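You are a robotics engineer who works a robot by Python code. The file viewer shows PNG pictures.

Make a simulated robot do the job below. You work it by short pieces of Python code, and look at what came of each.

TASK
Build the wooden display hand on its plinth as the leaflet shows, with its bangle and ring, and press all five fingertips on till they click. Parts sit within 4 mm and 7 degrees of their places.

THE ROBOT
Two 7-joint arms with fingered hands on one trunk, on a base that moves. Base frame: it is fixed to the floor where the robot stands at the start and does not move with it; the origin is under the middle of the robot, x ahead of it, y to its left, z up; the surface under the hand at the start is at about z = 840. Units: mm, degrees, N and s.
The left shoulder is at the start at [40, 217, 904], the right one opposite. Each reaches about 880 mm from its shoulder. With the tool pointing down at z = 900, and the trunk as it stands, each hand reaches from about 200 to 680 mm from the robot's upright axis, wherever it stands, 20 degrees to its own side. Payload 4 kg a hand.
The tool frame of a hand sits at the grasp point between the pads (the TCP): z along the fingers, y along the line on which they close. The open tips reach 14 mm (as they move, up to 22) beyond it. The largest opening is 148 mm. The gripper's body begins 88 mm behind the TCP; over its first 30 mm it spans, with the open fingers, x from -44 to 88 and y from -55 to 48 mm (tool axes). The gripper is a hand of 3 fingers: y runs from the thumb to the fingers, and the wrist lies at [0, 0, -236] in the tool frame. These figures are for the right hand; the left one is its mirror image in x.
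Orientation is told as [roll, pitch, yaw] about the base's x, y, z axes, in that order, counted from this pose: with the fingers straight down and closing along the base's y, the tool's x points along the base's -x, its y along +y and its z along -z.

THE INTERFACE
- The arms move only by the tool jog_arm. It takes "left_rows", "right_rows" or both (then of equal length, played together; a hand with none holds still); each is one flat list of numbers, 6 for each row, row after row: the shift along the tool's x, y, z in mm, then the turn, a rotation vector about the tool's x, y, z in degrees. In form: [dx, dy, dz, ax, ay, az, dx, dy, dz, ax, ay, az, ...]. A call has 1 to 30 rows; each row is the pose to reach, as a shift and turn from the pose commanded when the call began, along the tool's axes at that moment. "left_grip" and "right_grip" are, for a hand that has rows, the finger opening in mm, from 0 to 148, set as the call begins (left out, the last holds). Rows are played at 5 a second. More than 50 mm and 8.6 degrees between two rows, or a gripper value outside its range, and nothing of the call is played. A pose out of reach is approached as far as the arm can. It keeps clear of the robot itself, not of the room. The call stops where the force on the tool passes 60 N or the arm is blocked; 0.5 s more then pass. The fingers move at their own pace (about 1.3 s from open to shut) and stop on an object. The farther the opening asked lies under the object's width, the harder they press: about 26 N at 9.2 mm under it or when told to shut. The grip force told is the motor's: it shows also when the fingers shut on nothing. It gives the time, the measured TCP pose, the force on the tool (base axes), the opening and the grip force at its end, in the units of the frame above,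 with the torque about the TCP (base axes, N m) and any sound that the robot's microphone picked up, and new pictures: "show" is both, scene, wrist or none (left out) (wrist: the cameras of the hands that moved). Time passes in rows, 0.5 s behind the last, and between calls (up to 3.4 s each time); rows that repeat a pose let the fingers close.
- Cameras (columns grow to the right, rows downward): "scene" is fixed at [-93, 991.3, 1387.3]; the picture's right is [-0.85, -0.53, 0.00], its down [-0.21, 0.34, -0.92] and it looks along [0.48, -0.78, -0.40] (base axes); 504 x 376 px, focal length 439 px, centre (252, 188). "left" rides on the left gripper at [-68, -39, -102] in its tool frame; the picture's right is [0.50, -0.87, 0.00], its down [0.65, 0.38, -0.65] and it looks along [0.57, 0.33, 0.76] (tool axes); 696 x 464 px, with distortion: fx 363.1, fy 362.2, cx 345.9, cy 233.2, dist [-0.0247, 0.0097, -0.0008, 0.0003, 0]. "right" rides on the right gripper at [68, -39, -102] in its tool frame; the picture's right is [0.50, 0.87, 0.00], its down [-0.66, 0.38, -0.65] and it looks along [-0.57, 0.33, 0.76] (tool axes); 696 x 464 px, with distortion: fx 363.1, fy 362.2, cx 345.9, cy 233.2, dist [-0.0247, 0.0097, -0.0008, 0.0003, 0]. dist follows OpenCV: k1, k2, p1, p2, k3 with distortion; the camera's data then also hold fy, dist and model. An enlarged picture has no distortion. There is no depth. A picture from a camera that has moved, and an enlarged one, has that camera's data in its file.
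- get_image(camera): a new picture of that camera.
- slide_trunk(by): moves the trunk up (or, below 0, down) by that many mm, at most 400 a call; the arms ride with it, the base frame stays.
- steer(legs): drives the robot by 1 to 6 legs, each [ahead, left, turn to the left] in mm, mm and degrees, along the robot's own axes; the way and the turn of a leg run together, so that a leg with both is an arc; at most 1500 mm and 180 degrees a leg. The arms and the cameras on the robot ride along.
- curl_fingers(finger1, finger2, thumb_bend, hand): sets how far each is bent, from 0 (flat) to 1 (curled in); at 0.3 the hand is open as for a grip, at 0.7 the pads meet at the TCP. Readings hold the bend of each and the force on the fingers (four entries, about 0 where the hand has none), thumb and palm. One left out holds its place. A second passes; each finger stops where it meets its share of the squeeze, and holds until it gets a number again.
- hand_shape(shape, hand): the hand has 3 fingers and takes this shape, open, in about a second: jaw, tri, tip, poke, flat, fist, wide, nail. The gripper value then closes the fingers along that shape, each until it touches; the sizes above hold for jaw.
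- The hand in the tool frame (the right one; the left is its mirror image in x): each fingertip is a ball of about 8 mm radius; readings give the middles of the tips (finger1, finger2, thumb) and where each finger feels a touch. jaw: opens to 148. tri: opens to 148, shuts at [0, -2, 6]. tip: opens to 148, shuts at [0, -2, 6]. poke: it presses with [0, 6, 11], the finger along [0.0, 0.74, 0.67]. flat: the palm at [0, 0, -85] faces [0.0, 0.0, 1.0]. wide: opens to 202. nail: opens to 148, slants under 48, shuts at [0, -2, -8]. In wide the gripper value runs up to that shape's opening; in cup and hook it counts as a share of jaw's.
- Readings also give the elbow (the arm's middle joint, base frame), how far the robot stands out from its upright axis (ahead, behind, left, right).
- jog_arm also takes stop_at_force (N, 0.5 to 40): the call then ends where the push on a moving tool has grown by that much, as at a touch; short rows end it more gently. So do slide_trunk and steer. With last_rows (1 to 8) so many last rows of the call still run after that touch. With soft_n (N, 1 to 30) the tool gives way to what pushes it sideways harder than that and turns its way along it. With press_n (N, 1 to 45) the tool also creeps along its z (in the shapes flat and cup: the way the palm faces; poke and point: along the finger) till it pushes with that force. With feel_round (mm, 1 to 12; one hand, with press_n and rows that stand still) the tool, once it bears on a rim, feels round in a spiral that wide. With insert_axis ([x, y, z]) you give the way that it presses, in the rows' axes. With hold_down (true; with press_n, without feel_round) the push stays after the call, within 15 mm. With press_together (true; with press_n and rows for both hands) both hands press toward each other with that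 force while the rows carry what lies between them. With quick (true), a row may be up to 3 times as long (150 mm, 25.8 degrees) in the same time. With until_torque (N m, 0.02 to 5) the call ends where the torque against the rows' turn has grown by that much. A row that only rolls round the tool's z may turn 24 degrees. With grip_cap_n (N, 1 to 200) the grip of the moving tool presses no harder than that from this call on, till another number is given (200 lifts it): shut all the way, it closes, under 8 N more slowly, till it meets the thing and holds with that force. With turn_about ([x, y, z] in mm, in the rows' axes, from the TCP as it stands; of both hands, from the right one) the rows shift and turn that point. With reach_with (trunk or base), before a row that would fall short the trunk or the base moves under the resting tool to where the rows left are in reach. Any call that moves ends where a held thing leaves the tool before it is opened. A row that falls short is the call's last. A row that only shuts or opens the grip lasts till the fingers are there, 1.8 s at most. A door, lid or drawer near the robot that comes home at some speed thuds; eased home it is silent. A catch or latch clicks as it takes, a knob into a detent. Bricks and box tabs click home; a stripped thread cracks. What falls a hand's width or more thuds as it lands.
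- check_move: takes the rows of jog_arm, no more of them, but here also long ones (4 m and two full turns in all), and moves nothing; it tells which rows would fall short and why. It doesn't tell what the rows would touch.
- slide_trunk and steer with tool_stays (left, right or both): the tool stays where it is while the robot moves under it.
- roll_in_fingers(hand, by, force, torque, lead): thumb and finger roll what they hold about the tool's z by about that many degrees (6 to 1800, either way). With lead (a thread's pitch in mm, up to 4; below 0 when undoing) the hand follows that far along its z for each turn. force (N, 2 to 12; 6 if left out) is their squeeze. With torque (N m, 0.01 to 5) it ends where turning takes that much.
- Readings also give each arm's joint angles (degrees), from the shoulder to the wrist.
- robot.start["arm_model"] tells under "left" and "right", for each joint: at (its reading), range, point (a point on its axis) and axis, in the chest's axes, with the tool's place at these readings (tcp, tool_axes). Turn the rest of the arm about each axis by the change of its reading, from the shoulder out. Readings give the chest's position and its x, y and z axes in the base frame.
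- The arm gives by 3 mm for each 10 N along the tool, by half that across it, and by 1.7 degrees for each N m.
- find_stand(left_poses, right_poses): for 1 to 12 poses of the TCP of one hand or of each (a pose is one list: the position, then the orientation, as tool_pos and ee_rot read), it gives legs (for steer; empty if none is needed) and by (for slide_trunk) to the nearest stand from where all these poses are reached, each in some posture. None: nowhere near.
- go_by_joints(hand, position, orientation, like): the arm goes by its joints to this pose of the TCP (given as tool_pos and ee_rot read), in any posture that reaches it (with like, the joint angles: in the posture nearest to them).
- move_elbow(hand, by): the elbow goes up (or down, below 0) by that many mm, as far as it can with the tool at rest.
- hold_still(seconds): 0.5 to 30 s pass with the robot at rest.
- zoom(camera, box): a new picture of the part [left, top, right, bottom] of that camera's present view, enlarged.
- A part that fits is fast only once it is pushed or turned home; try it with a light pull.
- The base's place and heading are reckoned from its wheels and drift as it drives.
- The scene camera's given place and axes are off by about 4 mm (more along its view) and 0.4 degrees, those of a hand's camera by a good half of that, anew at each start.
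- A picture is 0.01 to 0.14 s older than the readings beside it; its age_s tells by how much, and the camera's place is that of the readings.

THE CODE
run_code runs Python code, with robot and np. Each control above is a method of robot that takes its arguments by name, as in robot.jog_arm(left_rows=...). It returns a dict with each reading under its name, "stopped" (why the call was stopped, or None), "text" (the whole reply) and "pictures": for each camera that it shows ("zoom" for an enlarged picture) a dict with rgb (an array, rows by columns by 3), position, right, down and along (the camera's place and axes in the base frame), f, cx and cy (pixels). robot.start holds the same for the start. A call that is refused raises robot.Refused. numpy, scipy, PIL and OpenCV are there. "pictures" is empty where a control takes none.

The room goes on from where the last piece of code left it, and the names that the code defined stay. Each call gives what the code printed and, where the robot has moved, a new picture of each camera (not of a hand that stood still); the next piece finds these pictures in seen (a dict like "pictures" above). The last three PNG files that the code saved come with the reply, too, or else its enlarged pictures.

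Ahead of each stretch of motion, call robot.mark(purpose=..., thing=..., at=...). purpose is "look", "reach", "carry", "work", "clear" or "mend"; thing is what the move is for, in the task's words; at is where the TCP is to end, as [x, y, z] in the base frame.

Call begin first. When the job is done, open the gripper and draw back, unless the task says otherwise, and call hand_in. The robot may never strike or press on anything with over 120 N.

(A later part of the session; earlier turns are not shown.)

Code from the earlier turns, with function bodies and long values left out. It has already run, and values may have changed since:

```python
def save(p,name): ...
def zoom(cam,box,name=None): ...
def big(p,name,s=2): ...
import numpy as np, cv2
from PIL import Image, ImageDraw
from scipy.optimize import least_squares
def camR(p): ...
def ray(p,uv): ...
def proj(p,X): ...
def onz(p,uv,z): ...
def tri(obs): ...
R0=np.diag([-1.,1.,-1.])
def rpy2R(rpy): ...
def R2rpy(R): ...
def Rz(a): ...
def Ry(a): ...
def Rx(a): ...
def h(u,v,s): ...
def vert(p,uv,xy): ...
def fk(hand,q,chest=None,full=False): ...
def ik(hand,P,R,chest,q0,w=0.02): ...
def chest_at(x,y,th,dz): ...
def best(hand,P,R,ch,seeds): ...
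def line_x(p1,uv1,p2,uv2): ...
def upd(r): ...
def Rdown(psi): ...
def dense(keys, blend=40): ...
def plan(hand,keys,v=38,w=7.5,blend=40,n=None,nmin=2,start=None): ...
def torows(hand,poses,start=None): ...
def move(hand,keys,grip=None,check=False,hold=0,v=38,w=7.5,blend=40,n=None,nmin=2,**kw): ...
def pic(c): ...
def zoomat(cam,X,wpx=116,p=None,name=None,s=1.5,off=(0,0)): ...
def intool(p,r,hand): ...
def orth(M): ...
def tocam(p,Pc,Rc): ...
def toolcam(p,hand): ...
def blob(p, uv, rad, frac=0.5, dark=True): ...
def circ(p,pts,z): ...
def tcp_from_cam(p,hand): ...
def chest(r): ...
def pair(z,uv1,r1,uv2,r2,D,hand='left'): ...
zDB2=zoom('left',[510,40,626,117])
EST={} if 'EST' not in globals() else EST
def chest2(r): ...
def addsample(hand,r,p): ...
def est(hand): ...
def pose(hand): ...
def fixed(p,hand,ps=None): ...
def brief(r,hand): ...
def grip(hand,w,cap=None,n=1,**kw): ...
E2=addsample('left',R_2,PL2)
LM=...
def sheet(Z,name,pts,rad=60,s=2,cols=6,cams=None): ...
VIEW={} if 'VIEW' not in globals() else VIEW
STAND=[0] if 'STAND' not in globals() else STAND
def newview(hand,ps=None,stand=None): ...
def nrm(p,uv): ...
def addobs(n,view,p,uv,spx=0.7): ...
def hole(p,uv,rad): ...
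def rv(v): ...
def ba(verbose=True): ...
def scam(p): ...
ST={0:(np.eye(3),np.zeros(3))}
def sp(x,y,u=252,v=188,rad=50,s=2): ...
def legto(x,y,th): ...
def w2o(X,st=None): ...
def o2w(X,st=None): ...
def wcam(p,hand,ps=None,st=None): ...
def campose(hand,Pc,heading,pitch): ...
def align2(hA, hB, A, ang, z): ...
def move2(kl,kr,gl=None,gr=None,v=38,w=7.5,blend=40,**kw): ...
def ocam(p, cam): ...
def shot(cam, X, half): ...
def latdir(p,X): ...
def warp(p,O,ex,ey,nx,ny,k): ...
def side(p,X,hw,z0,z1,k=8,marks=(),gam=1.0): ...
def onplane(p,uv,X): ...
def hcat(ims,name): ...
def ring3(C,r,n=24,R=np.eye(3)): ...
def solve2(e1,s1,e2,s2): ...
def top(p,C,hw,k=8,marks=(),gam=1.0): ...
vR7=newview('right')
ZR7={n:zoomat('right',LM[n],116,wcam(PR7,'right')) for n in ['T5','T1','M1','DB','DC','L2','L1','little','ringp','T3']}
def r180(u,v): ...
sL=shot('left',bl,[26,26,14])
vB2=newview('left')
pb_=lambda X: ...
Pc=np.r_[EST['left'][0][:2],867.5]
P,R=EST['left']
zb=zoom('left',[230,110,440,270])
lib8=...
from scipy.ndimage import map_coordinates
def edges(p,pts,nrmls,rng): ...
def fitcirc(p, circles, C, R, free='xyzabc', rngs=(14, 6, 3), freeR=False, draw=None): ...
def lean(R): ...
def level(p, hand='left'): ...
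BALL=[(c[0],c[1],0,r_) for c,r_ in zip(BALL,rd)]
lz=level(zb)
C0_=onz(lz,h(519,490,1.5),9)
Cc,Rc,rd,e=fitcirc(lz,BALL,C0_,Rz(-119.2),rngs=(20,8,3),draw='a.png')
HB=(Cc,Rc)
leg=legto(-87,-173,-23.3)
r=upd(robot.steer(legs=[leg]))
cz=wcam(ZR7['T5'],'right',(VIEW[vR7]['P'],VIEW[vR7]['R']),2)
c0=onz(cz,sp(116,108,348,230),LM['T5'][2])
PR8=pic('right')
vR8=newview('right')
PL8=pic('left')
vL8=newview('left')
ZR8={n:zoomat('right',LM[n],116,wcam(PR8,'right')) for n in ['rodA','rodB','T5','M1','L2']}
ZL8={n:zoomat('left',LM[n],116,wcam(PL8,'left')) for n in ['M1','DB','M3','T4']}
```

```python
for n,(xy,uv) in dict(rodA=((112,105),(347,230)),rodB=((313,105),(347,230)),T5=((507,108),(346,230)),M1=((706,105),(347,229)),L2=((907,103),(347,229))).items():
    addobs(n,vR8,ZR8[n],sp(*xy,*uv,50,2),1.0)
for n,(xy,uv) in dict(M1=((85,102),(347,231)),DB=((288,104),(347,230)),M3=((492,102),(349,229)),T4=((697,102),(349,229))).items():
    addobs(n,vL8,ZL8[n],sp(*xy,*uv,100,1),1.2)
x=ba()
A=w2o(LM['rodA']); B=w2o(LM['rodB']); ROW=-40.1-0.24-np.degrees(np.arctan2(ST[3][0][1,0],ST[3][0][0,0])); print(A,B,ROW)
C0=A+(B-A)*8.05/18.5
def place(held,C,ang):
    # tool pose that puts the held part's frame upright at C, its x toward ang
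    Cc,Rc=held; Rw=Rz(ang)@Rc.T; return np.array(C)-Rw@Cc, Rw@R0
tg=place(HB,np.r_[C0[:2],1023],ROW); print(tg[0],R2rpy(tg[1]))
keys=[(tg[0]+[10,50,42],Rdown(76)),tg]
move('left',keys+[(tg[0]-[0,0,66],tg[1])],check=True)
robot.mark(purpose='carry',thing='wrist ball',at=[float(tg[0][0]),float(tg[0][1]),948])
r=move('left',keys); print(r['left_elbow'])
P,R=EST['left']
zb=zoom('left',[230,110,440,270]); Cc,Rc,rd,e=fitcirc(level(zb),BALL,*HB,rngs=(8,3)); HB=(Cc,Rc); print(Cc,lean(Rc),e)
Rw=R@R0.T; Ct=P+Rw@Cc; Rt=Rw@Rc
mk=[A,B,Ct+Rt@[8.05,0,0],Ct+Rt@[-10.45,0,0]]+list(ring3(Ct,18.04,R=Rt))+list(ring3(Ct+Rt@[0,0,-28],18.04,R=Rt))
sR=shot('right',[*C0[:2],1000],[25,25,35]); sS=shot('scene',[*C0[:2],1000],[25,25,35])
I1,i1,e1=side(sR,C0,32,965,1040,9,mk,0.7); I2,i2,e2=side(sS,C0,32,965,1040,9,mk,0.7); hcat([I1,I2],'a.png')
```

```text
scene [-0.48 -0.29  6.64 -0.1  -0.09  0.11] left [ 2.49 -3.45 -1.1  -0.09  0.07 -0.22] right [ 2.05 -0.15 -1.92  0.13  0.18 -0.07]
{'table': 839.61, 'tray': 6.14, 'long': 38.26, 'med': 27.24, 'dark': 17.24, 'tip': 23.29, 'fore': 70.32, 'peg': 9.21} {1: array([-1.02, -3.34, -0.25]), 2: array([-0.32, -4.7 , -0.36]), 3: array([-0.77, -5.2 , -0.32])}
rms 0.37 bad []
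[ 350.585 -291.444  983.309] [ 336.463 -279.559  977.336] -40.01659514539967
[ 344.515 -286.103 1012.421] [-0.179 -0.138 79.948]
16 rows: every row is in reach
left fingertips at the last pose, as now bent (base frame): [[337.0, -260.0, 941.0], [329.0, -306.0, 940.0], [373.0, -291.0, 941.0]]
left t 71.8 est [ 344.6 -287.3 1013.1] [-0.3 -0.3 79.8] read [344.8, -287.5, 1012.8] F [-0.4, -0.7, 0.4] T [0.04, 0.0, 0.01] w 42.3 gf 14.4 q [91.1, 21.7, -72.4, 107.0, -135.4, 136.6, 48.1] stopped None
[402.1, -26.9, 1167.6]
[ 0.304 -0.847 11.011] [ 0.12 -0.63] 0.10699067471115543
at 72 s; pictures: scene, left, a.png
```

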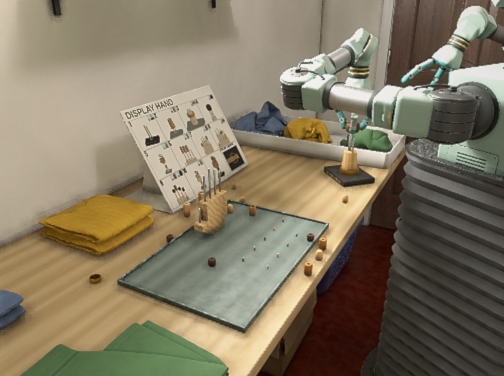

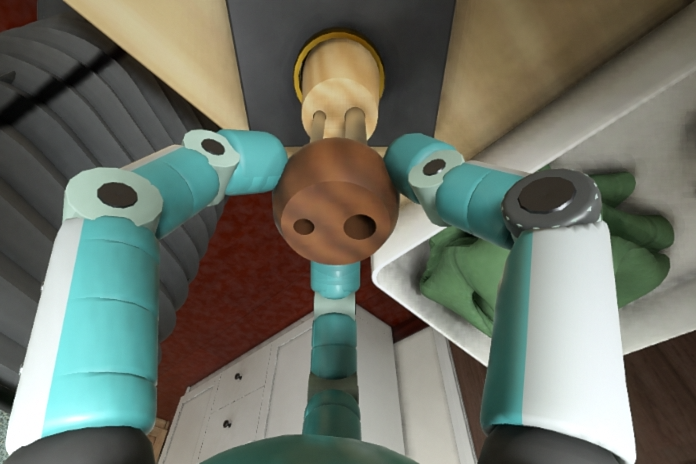

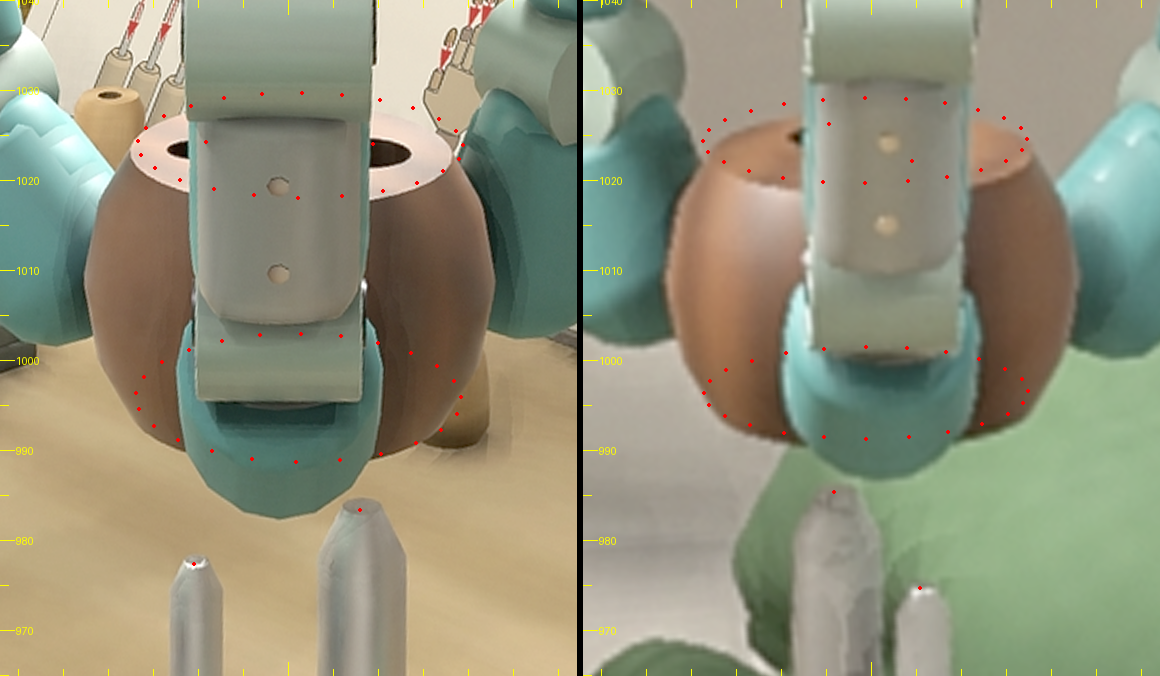

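```python
P,R=EST['left']; D=solve2(e1,0.0,e2,0.3); Pn=P+D
r=move('left',[(Pn-[0,0,8],R),(np.r_[Pn[:2],946.5],R)],v=7,blend=3,stop_at_force=6)
sR=shot('right',[*C0[:2],950],[25,25,35]); sS=shot('scene',[*C0[:2],950],[25,25,35])
I1,i1,e1=side(sR,C0,32,915,990,9,gam=0.7); I2,i2,e2=side(sS,C0,32,915,990,9,gam=0.7); hcat([I1,I2],'a.png')
```

```text
left t 75.6 est [ 344.4 -286.1  947.9] [-0.2 -0.3 79.8] read [345.2, -286.1, 947.5] F [-1.9, -1.8, -0.9] T [-0.01, 0.02, 0.04] w 42.6 gf 13.6 q [83.7, 22.7, -75.0, 109.4, -139.3, 131.0, 51.3] stopped stopped in row 12 (left hand): the force on the tool changed by as much as was asked; the commanded pose now lies on the row's line, as far along as the tool got
   | stopped in row 12 (left hand): the force on the tool changed by as much as was asked; the commanded pose now lies on the row's line, as far along as the tool got
at 76 s; pictures: scene, left, a.png
```

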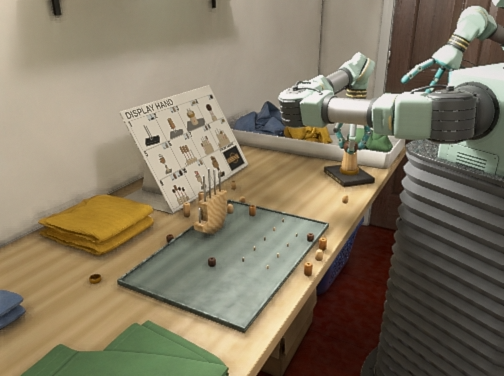

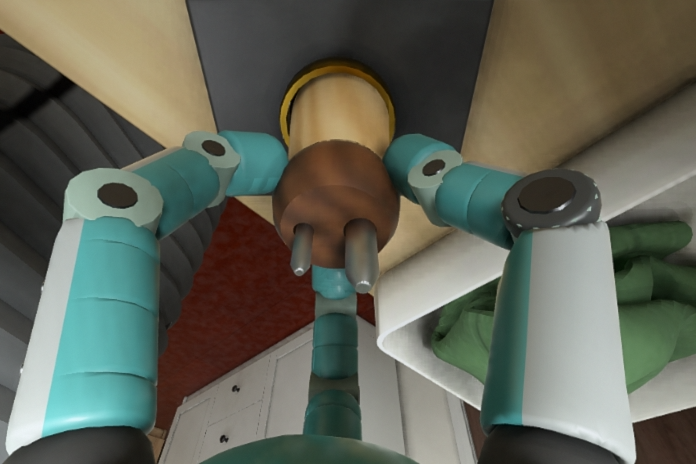

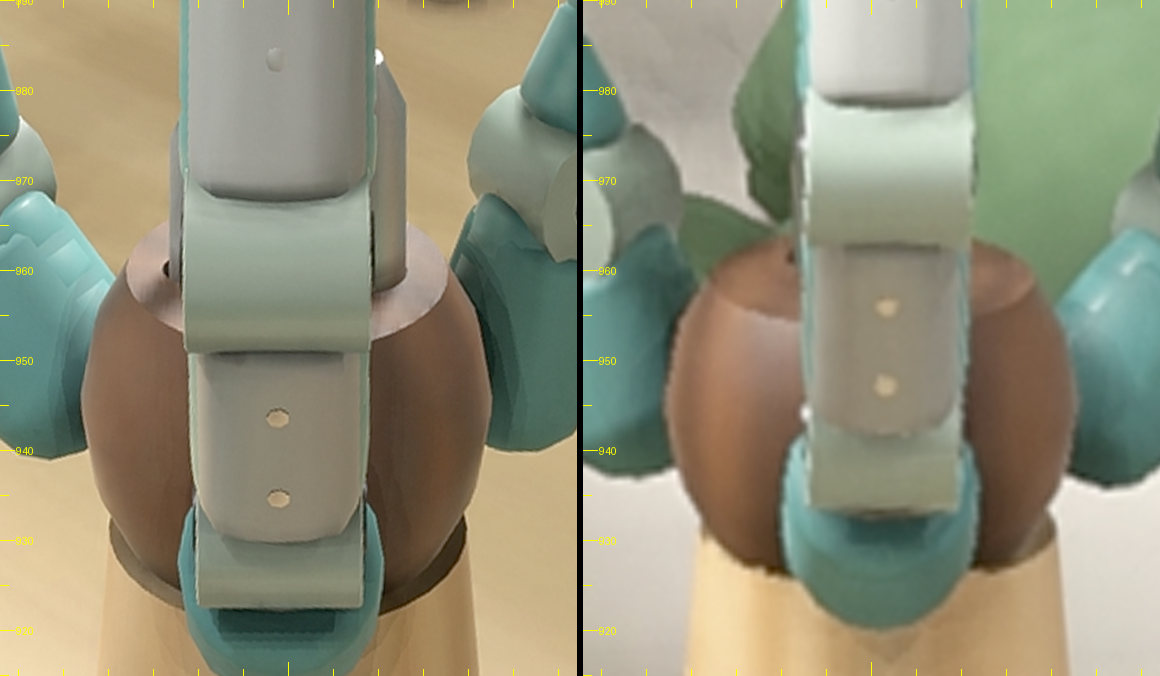

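```python
robot.mark(purpose='clear',thing='wrist ball',at=[344,-286,1040])
r=grip('left',70)
pins=np.array([w2o(LM[n]) for n in ['little','ringp','middle','index','thumbp']]); uP=np.polyfit(pins[:,1],pins[:,0],1)
uu=np.array([uP[0],1,0]); uu/=np.linalg.norm(uu); Cp=pins[:4].mean(0); Cp[2]=937.7; angP=np.degrees(np.arctan2(uu[1],uu[0])); print(Cp,angP)
Rg=Rdown(angP); Pg=Cp+Rg@[0,7.3,0]; print(Pg)
P,R=EST['left']
keys=[(np.r_[P[:2],1050],R),(np.r_[Pg[:2],1075],Rg),(np.r_[Pg[:2],972],Rg)]
move('left',keys+[(np.r_[Pg[:2],931],Rg)],check=True)
robot.mark(purpose='reach',thing='palm',at=[float(Pg[0]),float(Pg[1]),931])
r=move('left',keys,blend=35); print(r['left_elbow'])
PIN=np.array([[-32.7,0,54],[-10.9,0,65],[10.9,0,75],[32.7,0,65],[57.9,0,-9]])
def palmmarks(C,R):
    pts=list(PIN)+[[a,0,0] for a in PIN[:4,0]]+[[a,b,0] for a in np.linspace(-44,44,12) for b in (-13,13)]+[[a,b,-92] for a in np.linspace(-20,20,5) for b in (-13,13)]
    return np.array(C)+np.array(pts)@R.T
def overlay(p,marks,name,s=1.5):
    I=Image.fromarray(np.asarray(p['rgb']).astype(np.uint8)); I=I.resize((int(I.width*s),int(I.height*s)),Image.LANCZOS); d=ImageDraw.Draw(I)
    for u,v in proj(p,marks)*s: d.ellipse([u-1.5,v-1.5,u+1.5,v+1.5],fill=(255,0,0))
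    I.save(name)
sL=shot('left',Cp+[0,0,25],[14,45,45]); overlay(sL,palmmarks(Cp,Rz(angP)),'a.png')
```

```text
left t 76.8 est [ 345.6 -286.4  948.2] [-0.3 -0.3 79.8] read [346.3, -287.0, 946.7] F [0.3, -0.6, -0.1] T [-0.01, 0.0, 0.01] w 69.8 gf 0.1 q [83.8, 22.7, -75.0, 109.4, -139.3, 131.0, 51.3] stopped None
   tips [[-37.0, 20.6, 5.7], [36.4, 20.8, 5.8], [-0.5, -42.8, 6.1]] [0.0, 0.0, 0.0, 0.0, 0.0, 0.1] [0.52, 0.52, 0.51]
[501.525 224.326 937.7  ] 94.03206097100103
[494.243 223.813 937.7  ]
22 rows: every row is in reach
left fingertips at the last pose, as now bent (base frame): [[468.0, 260.0, 924.0], [474.0, 186.0, 924.0], [535.0, 228.0, 924.0]]
left t 82.2 est [492.2 224.3 970.7] [-0.   0.2 94.3] read [492.3, 224.4, 971.2] F [0.3, -0.4, -0.1] T [-0.01, 0.02, 0.02] w 70.0 gf 0.1 q [111.6, 85.7, -102.7, 89.4, -130.6, 122.3, -10.8] stopped None
[231.1, 323.6, 1166.2]
at 82 s; pictures: scene, left, a.png
```

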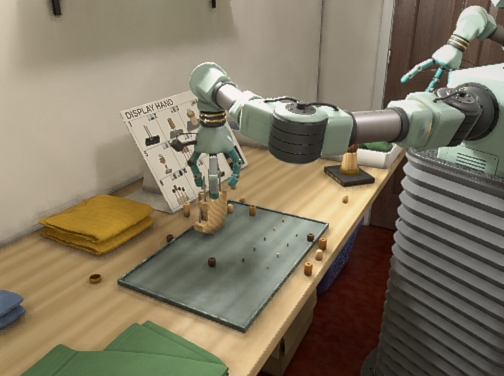

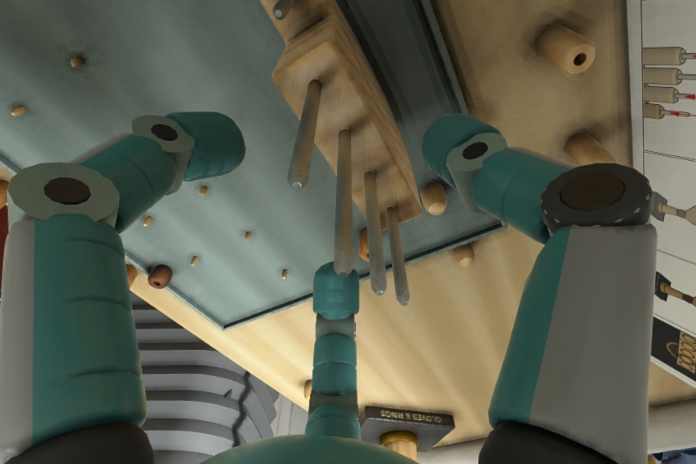

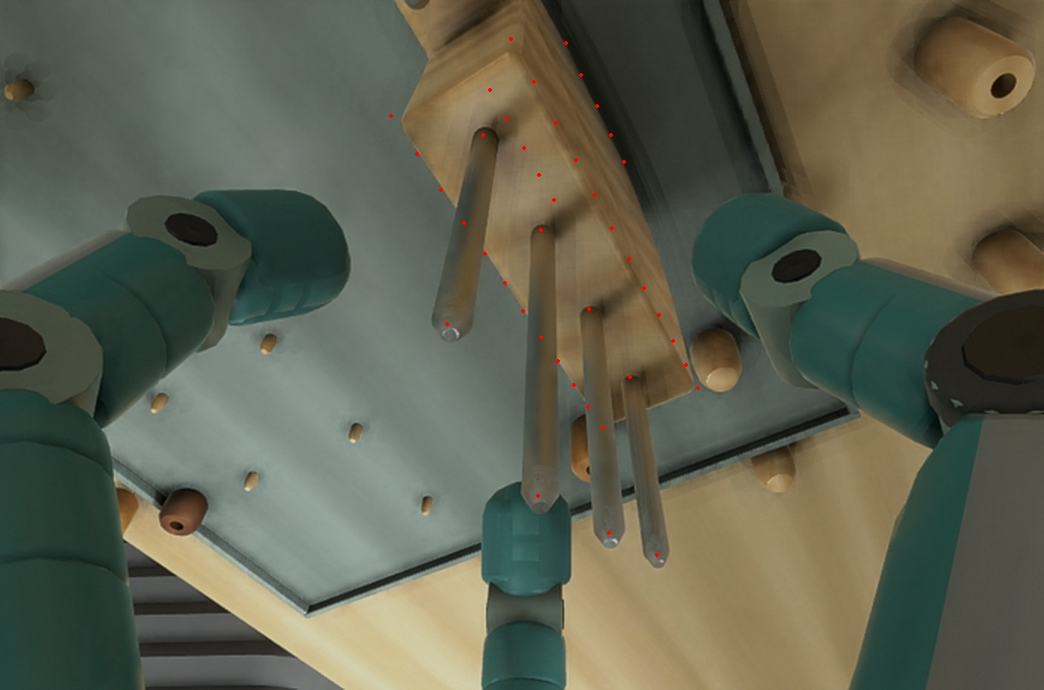

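```python
vP=newview('left')
tips_uv=dict(index=(451,333),middle=(541,505),ringp=(611,541),little=(658,562))
uv=np.array([h(*tips_uv[n],1.5) for n in ['little','ringp','middle','index']])+0.5
s=least_squares(lambda a:np.r_[(proj(sL,Cp+a[:3]+PIN[:4]@Rz(angP+a[3]).T)-uv).ravel(),a[2]/0.5,a[3]/0.3],np.zeros(4)); print(s.x,s.fun.round(1))
Cp2=Cp+s.x[:3]; ang2=angP+s.x[3]
for q in [(402,122),(517,45),(692,387),(520,310),(620,245)]: print(Rz(ang2).T@(onz(sL,h(*q,1.5),Cp2[2]-1)-Cp2))
for n in tips_uv: addobs(n,vP,sL,h(*tips_uv[n],1.5),1.2)
addobs('L1',vP,sL,h(1003,85,1.5),1)
```

```text
[-0.078 -1.231  0.54  -0.137] [ 0.1 -1.  -0.2 -0.4 -0.  -0.1  0.1  0.8  1.1 -0.5]
[43.336 11.98  -1.   ]
[ 43.932 -13.381  -1.   ]
[-41.925 -12.037  -1.   ]
[-2.447 13.553 -1.   ]
[  0.873 -12.829  -1.   ]
at 82 s; pictures: none, as the robot has not moved
```

```python
Rg=Rdown(ang2); Pg=Cp2+Rg@[0,7.3,0]
r=move('left',[(np.r_[Pg[:2],958],Rg),(np.r_[Pg[:2],931.5],Rg)],grip=56,v=12,blend=4,stop_at_force=3)
P,R=EST['left']; print(Pg,R.T@(Cp2-P))
sL=shot('left',Cp+[0,0,25],[14,45,45]); overlay(sL,palmmarks(Cp2,Rz(ang2)),'a.png')
```

```text
left t 84.4 est [492.5 224.3 932.3] [ 0.   0.2 93.8] read [492.4, 224.0, 932.9] F [0.8, 0.6, 0.1] T [-0.01, 0.03, -0.01] w 54.7 gf 0.0 q [106.1, 86.3, -103.7, 90.2, -125.7, 112.7, -5.8] stopped None
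[494.164 222.599 938.24 ] [ 1.78  -8.843 -5.961]
at 84 s; pictures: scene, left, a.png
```

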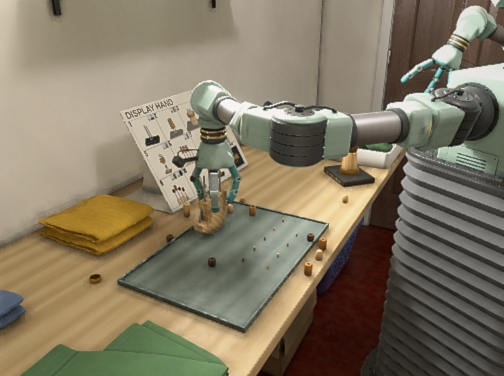

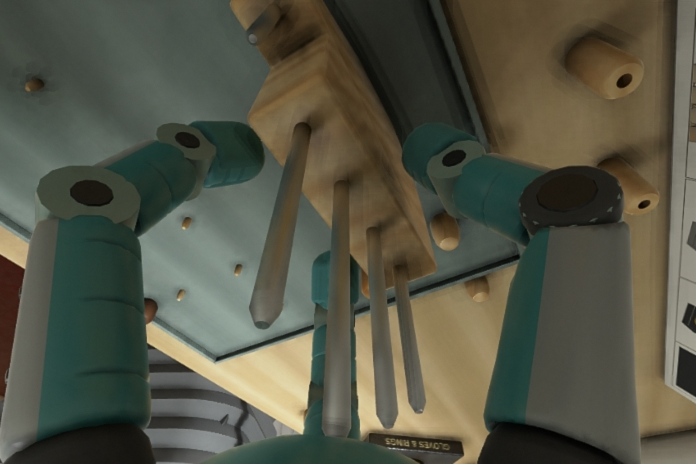

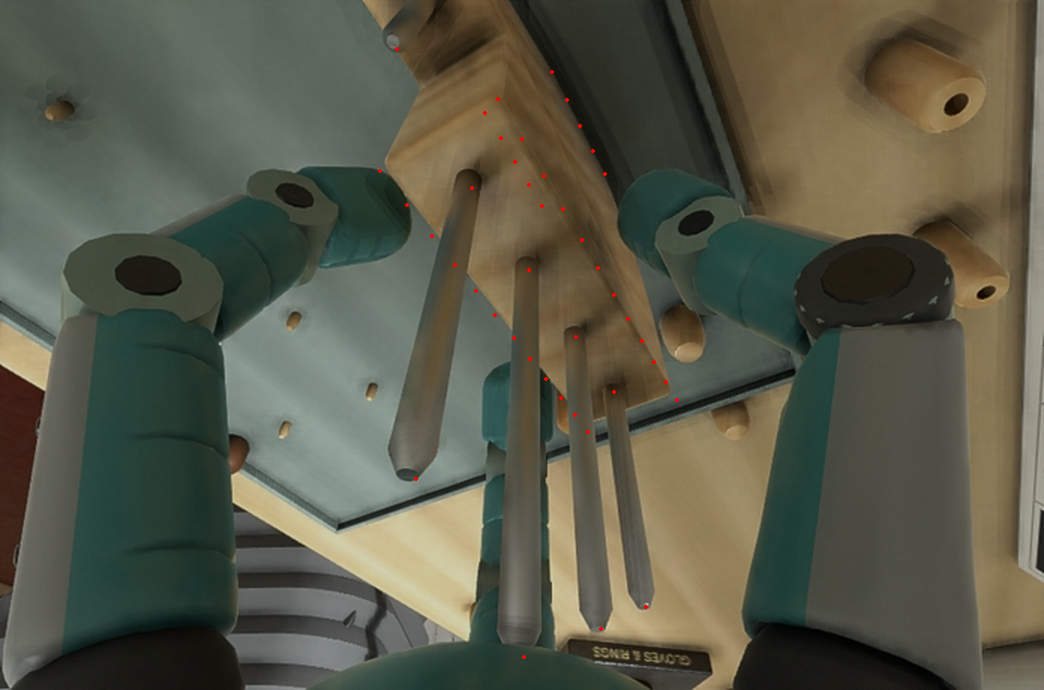

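```python
P,R=EST['left']
r=move('left',[(P+R@[0,-0.9,0.4],R)],n=1,hold=5,grip=22,grip_cap_n=18)
print(r['left_fingertips'],r['left_finger forces'],r['left_bend'])
sL=shot('left',Cp+[0,0,25],[14,45,45]); overlay(sL,palmmarks(Cp2,Rz(ang2)),'a.png')
sS=shot('scene',Cp+[0,0,-20],[30,60,75]); overlay(sS,palmmarks(Cp2,Rz(ang2)),'b.png',2)
```

```text
left t 86.5 est [493.6 223.5 931.5] [-0.   0.2 93.8] read [494.4, 222.1, 931.2] F [-0.4, 0.5, -0.6] T [0.0, 0.04, -0.03] w 30.3 gf 18.3 q [105.9, 86.2, -103.7, 90.1, -125.5, 112.3, -5.6] stopped None
[[-10.5, 8.6, 2.2], [10.2, 9.0, 2.3], [-0.4, -27.4, 5.4]] [12.1, 11.6, 0.0, 0.0, 23.7, 0.0] [0.69, 0.69, 0.61]
at 87 s; pictures: scene, left, a.png, b.png
```

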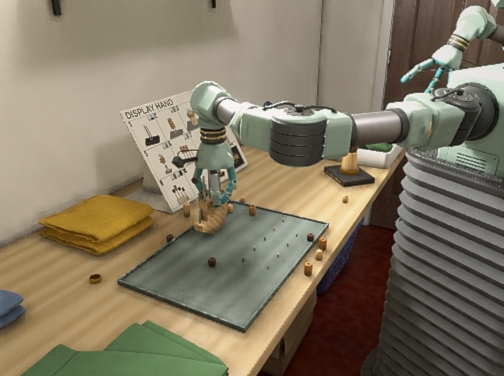

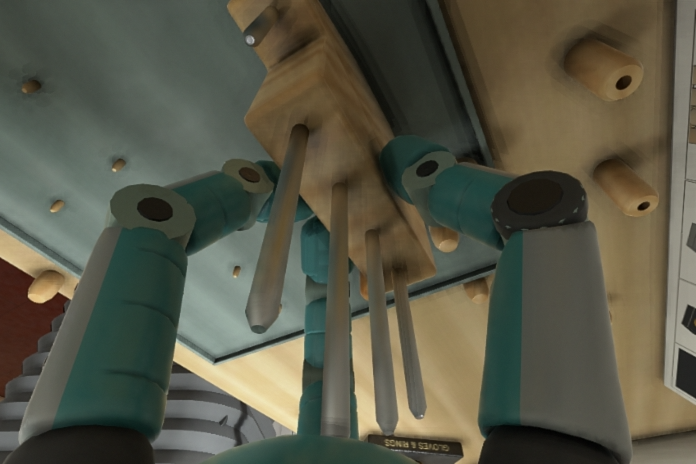

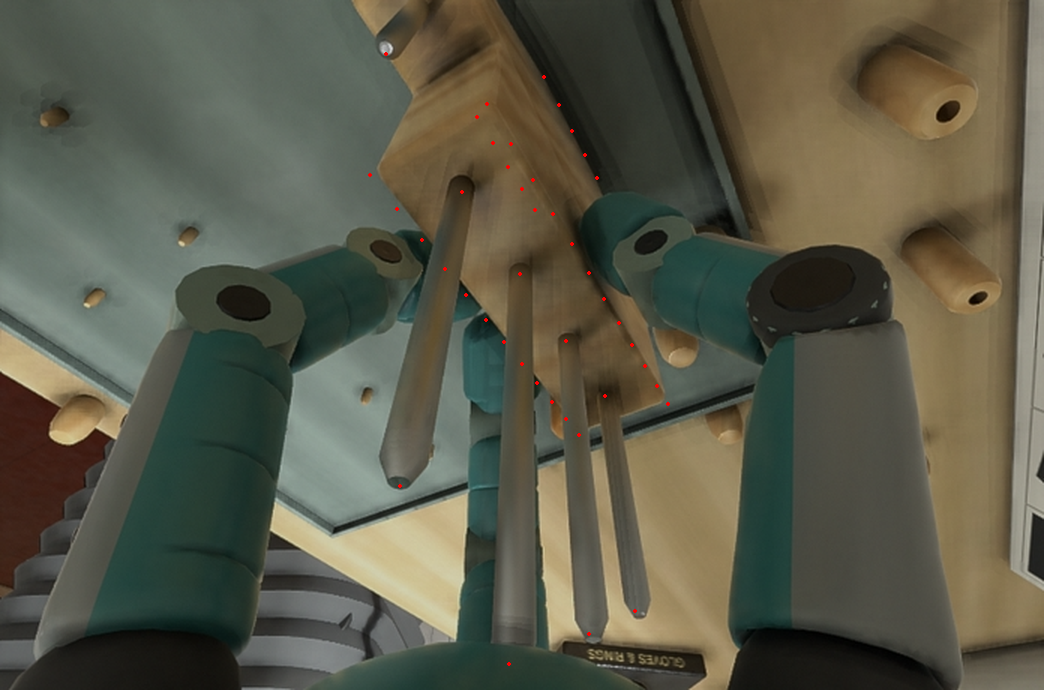

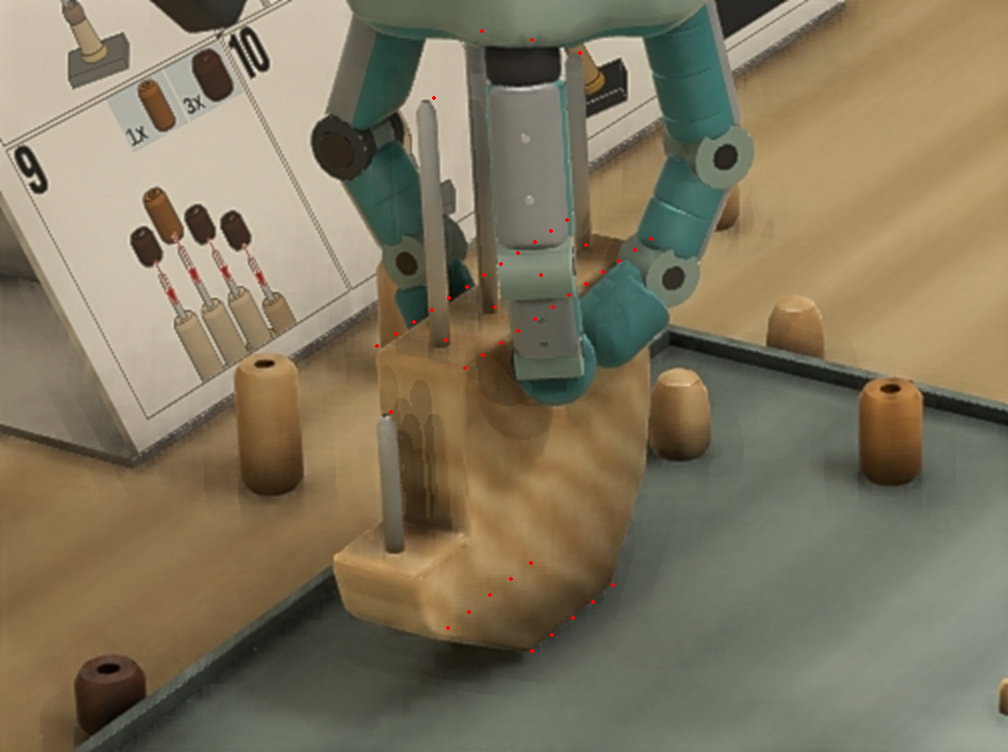

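```python
P,R=EST['left']
robot.mark(purpose='carry',thing='palm',at=[349,-281,1045])
r=move('left',[(P+[0,0,60],R)],v=16)
print(r['left_fingertips'],r['left_finger forces'])
P,R=EST['left']; Cn=P+[0,0,6.5]+R@[0,-8.3,0]
sL=shot('left',Cn+[0,0,25],[14,45,45]); overlay(sL,palmmarks(Cn,Rz(ang2)),'a.png')
sS=shot('scene',Cn+[0,0,-20],[30,60,75]); overlay(sS,palmmarks(Cn,Rz(ang2)),'b.png',2)
sR=shot('right',Cn+[0,0,-20],[30,60,75]); overlay(sR,palmmarks(Cn,Rz(ang2)),'c.png',1.5)
```

```text
left t 88.1 est [494.6 223.5 990.9] [ 0.3 -0.1 93.8] read [495.1, 223.4, 990.7] F [0.3, 0.3, -1.7] T [-0.04, 0.01, -0.02] w 30.4 gf 18.3 q [112.3, 84.4, -100.2, 88.1, -134.0, 128.2, -14.9] stopped None
[[-10.5, 8.6, 2.2], [10.2, 9.0, 2.3], [-0.4, -27.4, 5.4]] [12.0, 11.9, 0.1, 0.0, 24.1, 0.0]
at 88 s; pictures: scene, left, a.png, b.png, c.png
```

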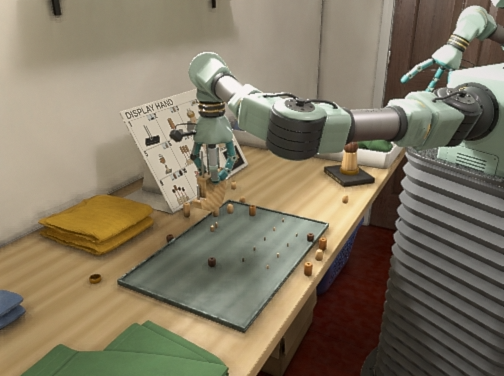

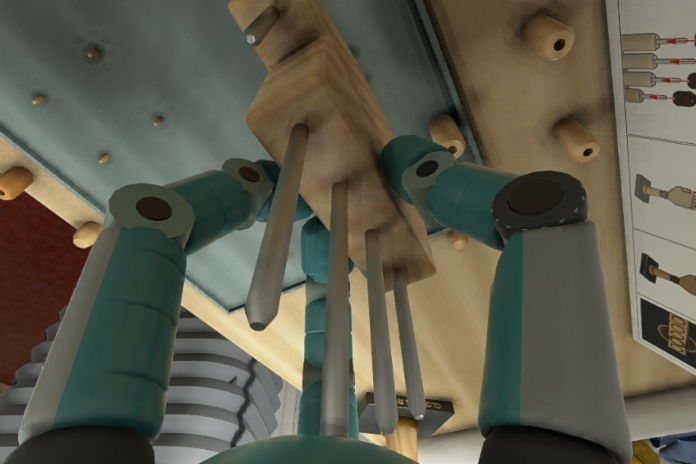

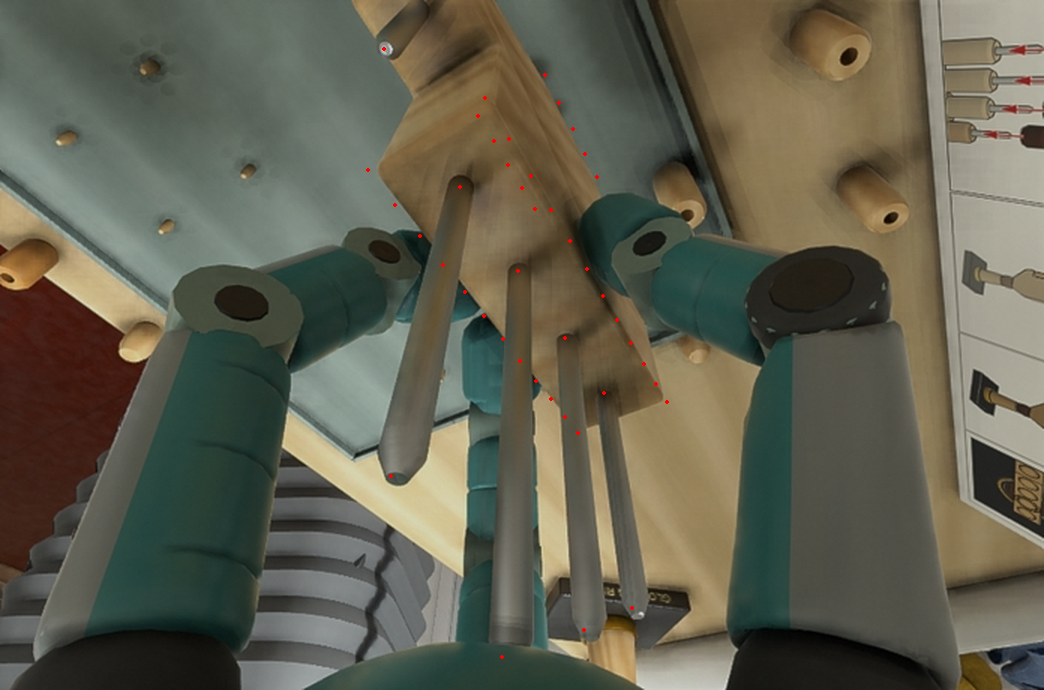

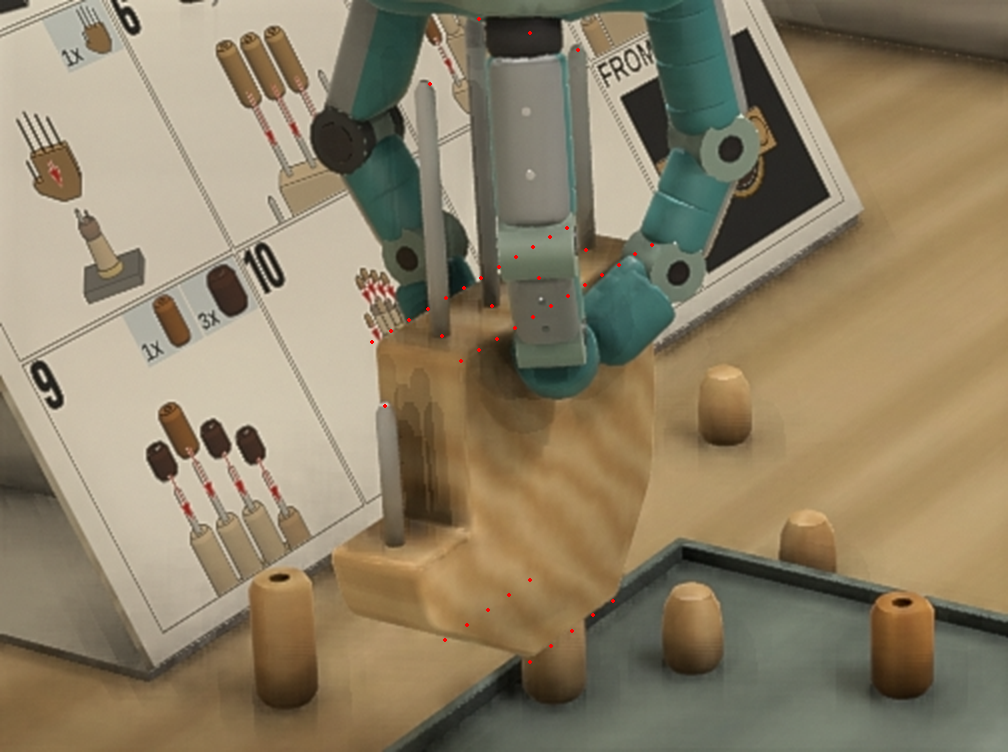

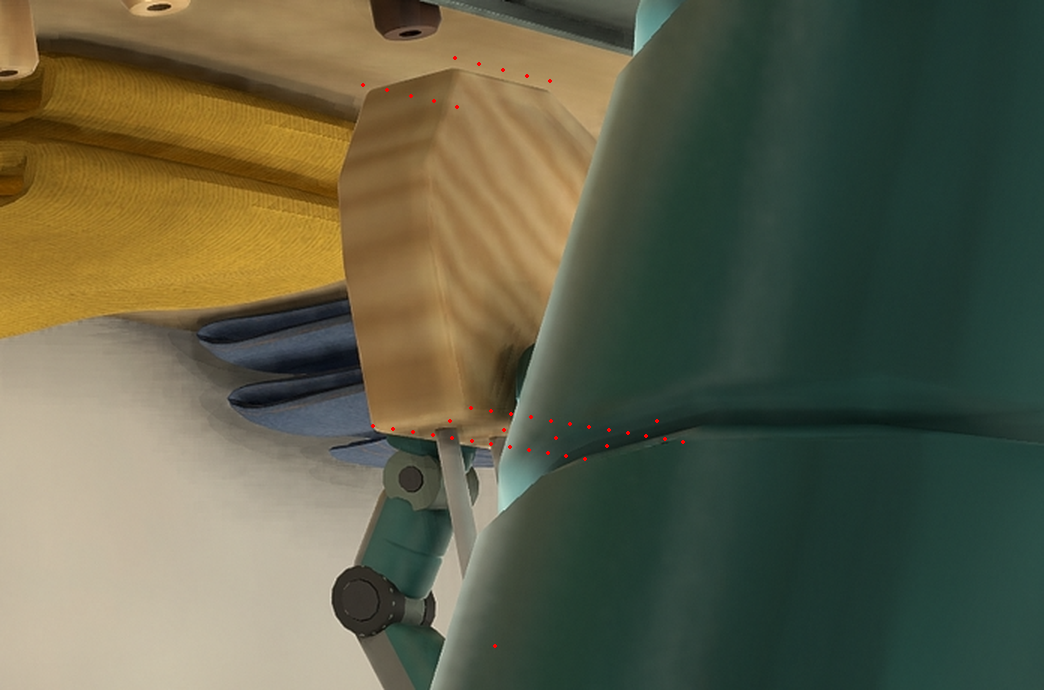

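```python
lz=level(sL); obs3=np.array([PIN[4],PIN[3],PIN[1],PIN[0],[32.7,0,0],[10.9,0,0],[-10.9,0,0],[-32.7,0,0]])
uv=np.array([h(*q,1.5) for q in [(386,49),(397,479),(591,639),(639,614),(462,187),(519,271),(568,340),(605,394)]])+0.5
w_=np.array([1,1,1,1,.4,.4,.4,.4])[:,None]
s=least_squares(lambda a:((proj(lz,a[:3]+obs3@rv(a[3:]).T)-uv)*w_).ravel(),[0,-8.3,6.5,0,0,0]); print(s.x,s.fun.round(1))
HP_=(s.x[:3],rv(s.x[3:]))
tg=place(HP_,np.r_[C0[:2],996+92],ROW); print(tg[0],R2rpy(tg[1]))
P,R=EST['left']
keys=[(P+[-5,-25,70],Rdown(85)),(tg[0]+[25,120,30],Rdown(-15)),(tg[0]+[0,0,22],tg[1]),tg]
move('left',keys+[(tg[0]-[0,0,38],tg[1])],check=True,v=34,w=6.5)
robot.mark(purpose='carry',thing='palm',at=[float(tg[0][0]),float(tg[0][1]),1045])
r=move('left',keys,v=34,w=6.5); print(r['left_elbow'],r['left_finger forces'])
P,R=EST['left']; Rw=R@R0.T; Ct=P+Rw@HP_[0]; Rt=Rw@HP_[1]; print(Ct,lean(Rt))
mk=[A,B]+list(palmmarks(Ct,Rt))
sR=shot('right',[*C0[:2],1050],[45,45,95]); sS=shot('scene',[*C0[:2],1050],[45,45,95])
I1,i1,e1=side(sR,C0,72,950,1160,4,mk); I2,i2,e2=side(sS,C0,60,950,1160,4,mk); hcat([I1,I2],'a.png')
sR=shot('right',[*C0[:2],995],[25,25,25]); sS=shot('scene',[*C0[:2],995],[25,25,25])
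I1,i1,e1=side(sR,C0,32,965,1025,9,mk); I2,i2,e2=side(sS,C0,32,965,1025,9,mk); hcat([I1,I2],'b.png')
```

```text
[-0.096 -9.011  7.887  0.237  0.556  0.121] [-0.2 -0.3 -0.1  0.2  0.3 -0.9 -0.3  0.6  0.   0.3  0.4  0.4 -0.1  0.2  0.4  0.7]
[ 350.36  -279.52  1080.077] [ -0.236  -0.556 -40.136]
26 rows: every row is in reach
left fingertips at the last pose, as now bent (base frame): [[364.0, -280.0, 1040.0], [349.0, -267.0, 1040.0], [333.0, -301.0, 1036.0]]
left t 94.2 est [ 350.2 -280.5 1080.4] [ -0.1  -0.6 -40.3] read [351.0, -280.1, 1080.5] F [0.1, 0.6, -1.0] T [0.05, 0.03, 0.01] w 30.4 gf 17.7 q [111.2, 24.4, -87.5, 102.8, -109.3, 118.3, -66.8] stopped None
[380.5, -0.5, 1275.6] [11.9, 11.8, 0.1, 0.0, 23.8, 0.0]
[ 344.224 -287.21  1088.267] [-0.12 -0.01]
at 94 s; pictures: scene, left, a.png, b.png
```

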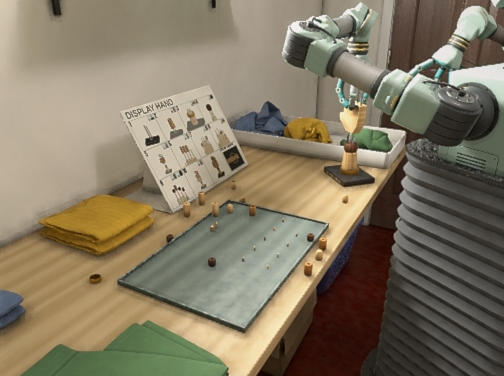

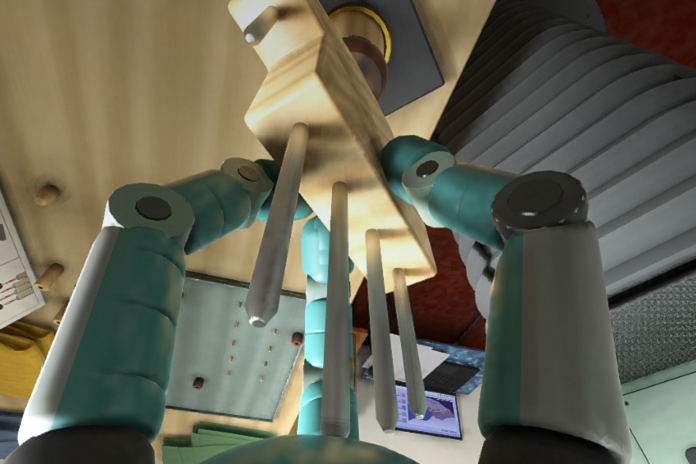

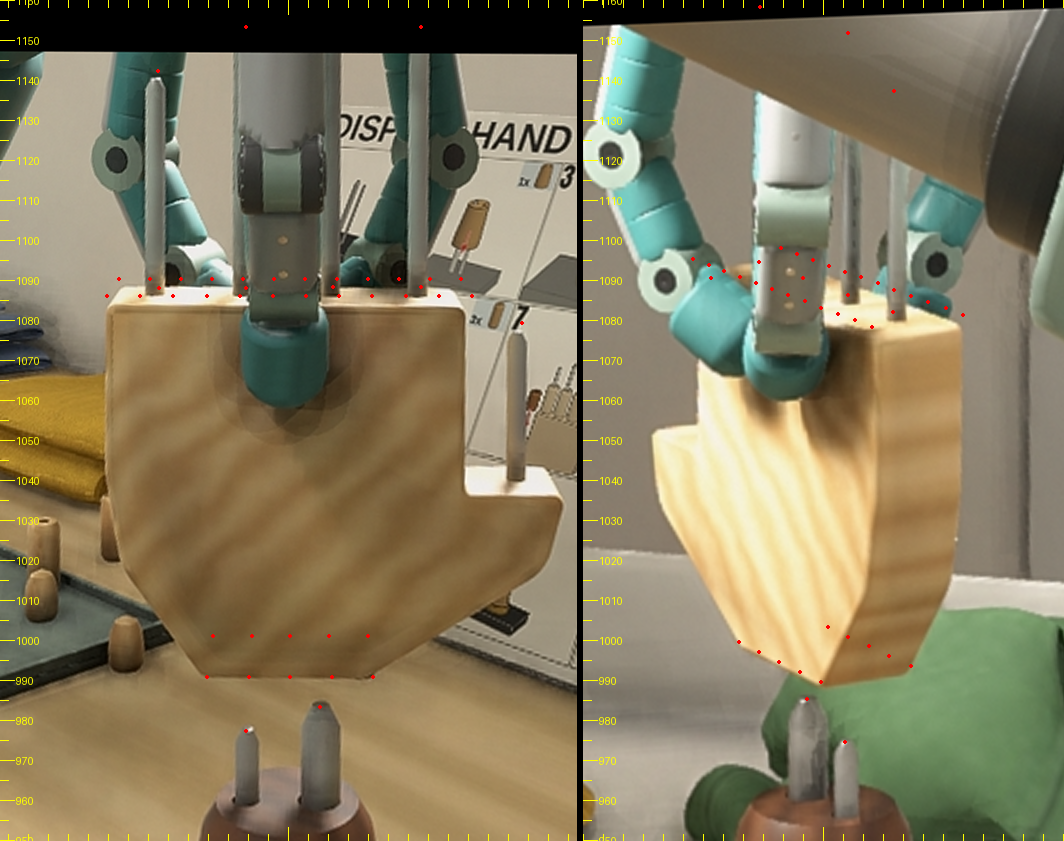

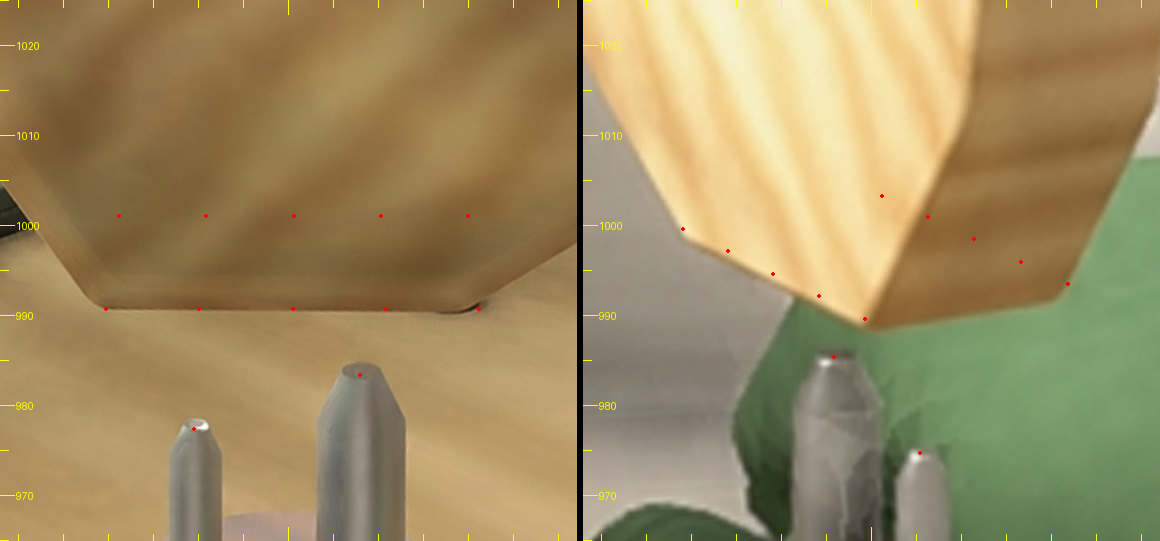

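```python
P,R=EST['left']; D=solve2(e1,0.6,e2,0.2); Pn=P+D; print(D)
r=move('left',[(Pn-[0,0,7],R),(Pn-[0,0,39],R)],v=4,blend=3,stop_at_force=6)
sR=shot('right',[*C0[:2],975],[25,25,35]); sS=shot('scene',[*C0[:2],975],[25,25,35])
I1,i1,e1=side(sR,C0,32,940,1010,9); I2,i2,e2=side(sS,C0,32,940,1010,9); hcat([I1,I2],'b.png')
```

```text
[ 0.078 -0.842  0.   ]
left t 97.4 est [ 350.6 -281.1 1044.6] [ -0.2  -0.7 -40.3] read [351.2, -280.9, 1044.7] F [-0.4, -0.4, 1.6] T [-0.01, 0.01, -0.04] w 30.6 gf 18.2 q [107.3, 24.8, -88.4, 105.4, -111.4, 115.0, -63.5] stopped stopped in row 12 (left hand): the force on the tool changed by as much as was asked; the commanded pose now lies on the row's line, as far along as the tool got
   | stopped in row 12 (left hand): the force on the tool changed by as much as was asked; the commanded pose now lies on the row's line, as far along as the tool got
at 97 s; pictures: scene, left, b.png
```

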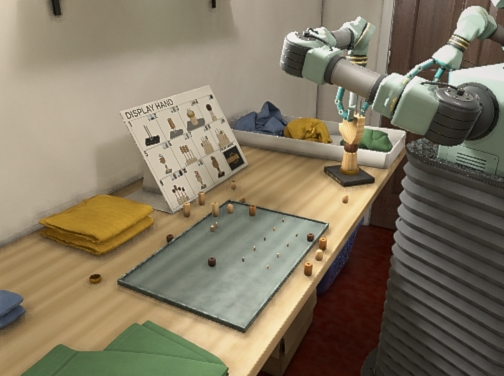

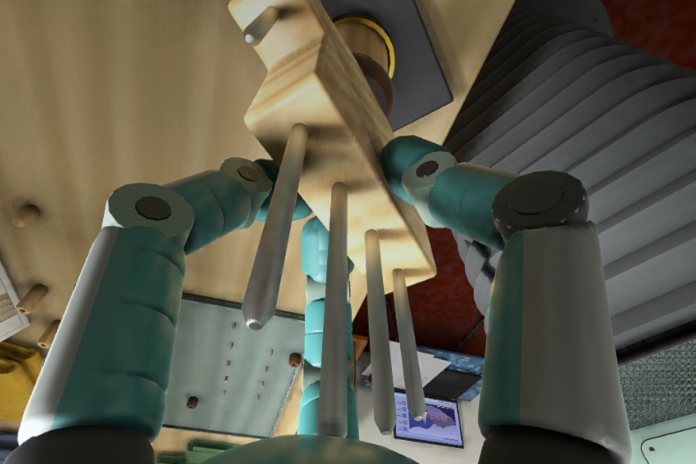

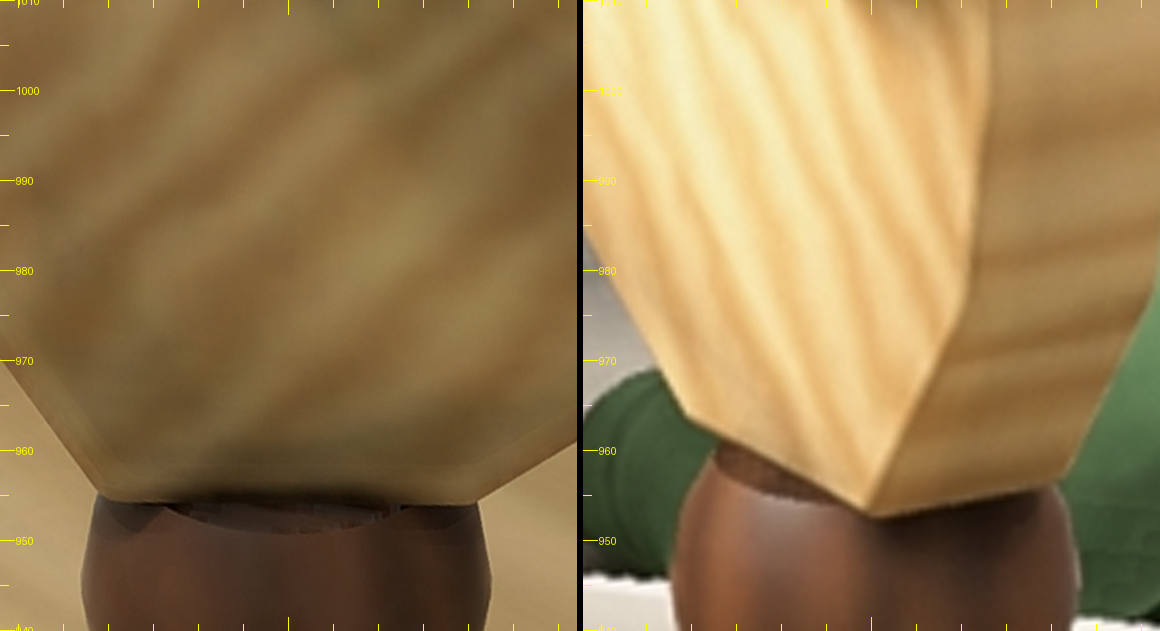

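```python
robot.mark(purpose='clear',thing='palm',at=[350,-281,1165])
r=grip('left',62)
P,R=EST['left']; g=w2o(LM['L3'])
keys=[(np.r_[P[:2],1185],R),(np.r_[P[:2]+[45,110],1175],Rdown(-25)),(g+[-10,-25,110],Rdown(22)),(g+[0,0,45],Rdown(27))]
move('left',keys+[(g,Rdown(27))],check=True)
sR=shot('right',[*C0[:2],1050],[45,45,95]); I1,i1,e1=side(sR,C0,80,940,1160,4); I1.save('a.png')
```

```text
left t 98.6 est [ 350.4 -281.  1043.9] [ -0.1  -0.7 -40.3] read [351.0, -281.0, 1044.3] F [-0.7, 0.0, 0.2] T [-0.01, 0.01, -0.02] w 61.8 gf 0.0 q [107.2, 24.8, -88.4, 105.5, -111.5, 115.0, -63.4] stopped None
   tips [[-31.2, 18.5, 4.4], [31.9, 19.0, 5.4], [0.6, -39.0, 5.6]] [0.1, 0.0, 0.0, 0.1, 0.1, 0.0] [0.54, 0.54, 0.53]
22 rows: every row is in reach
left fingertips at the last pose, as now bent (base frame): [[562.0, 194.0, 879.0], [505.0, 165.0, 878.0], [560.0, 128.0, 878.0]]
at 99 s; pictures: scene, left, a.png
```

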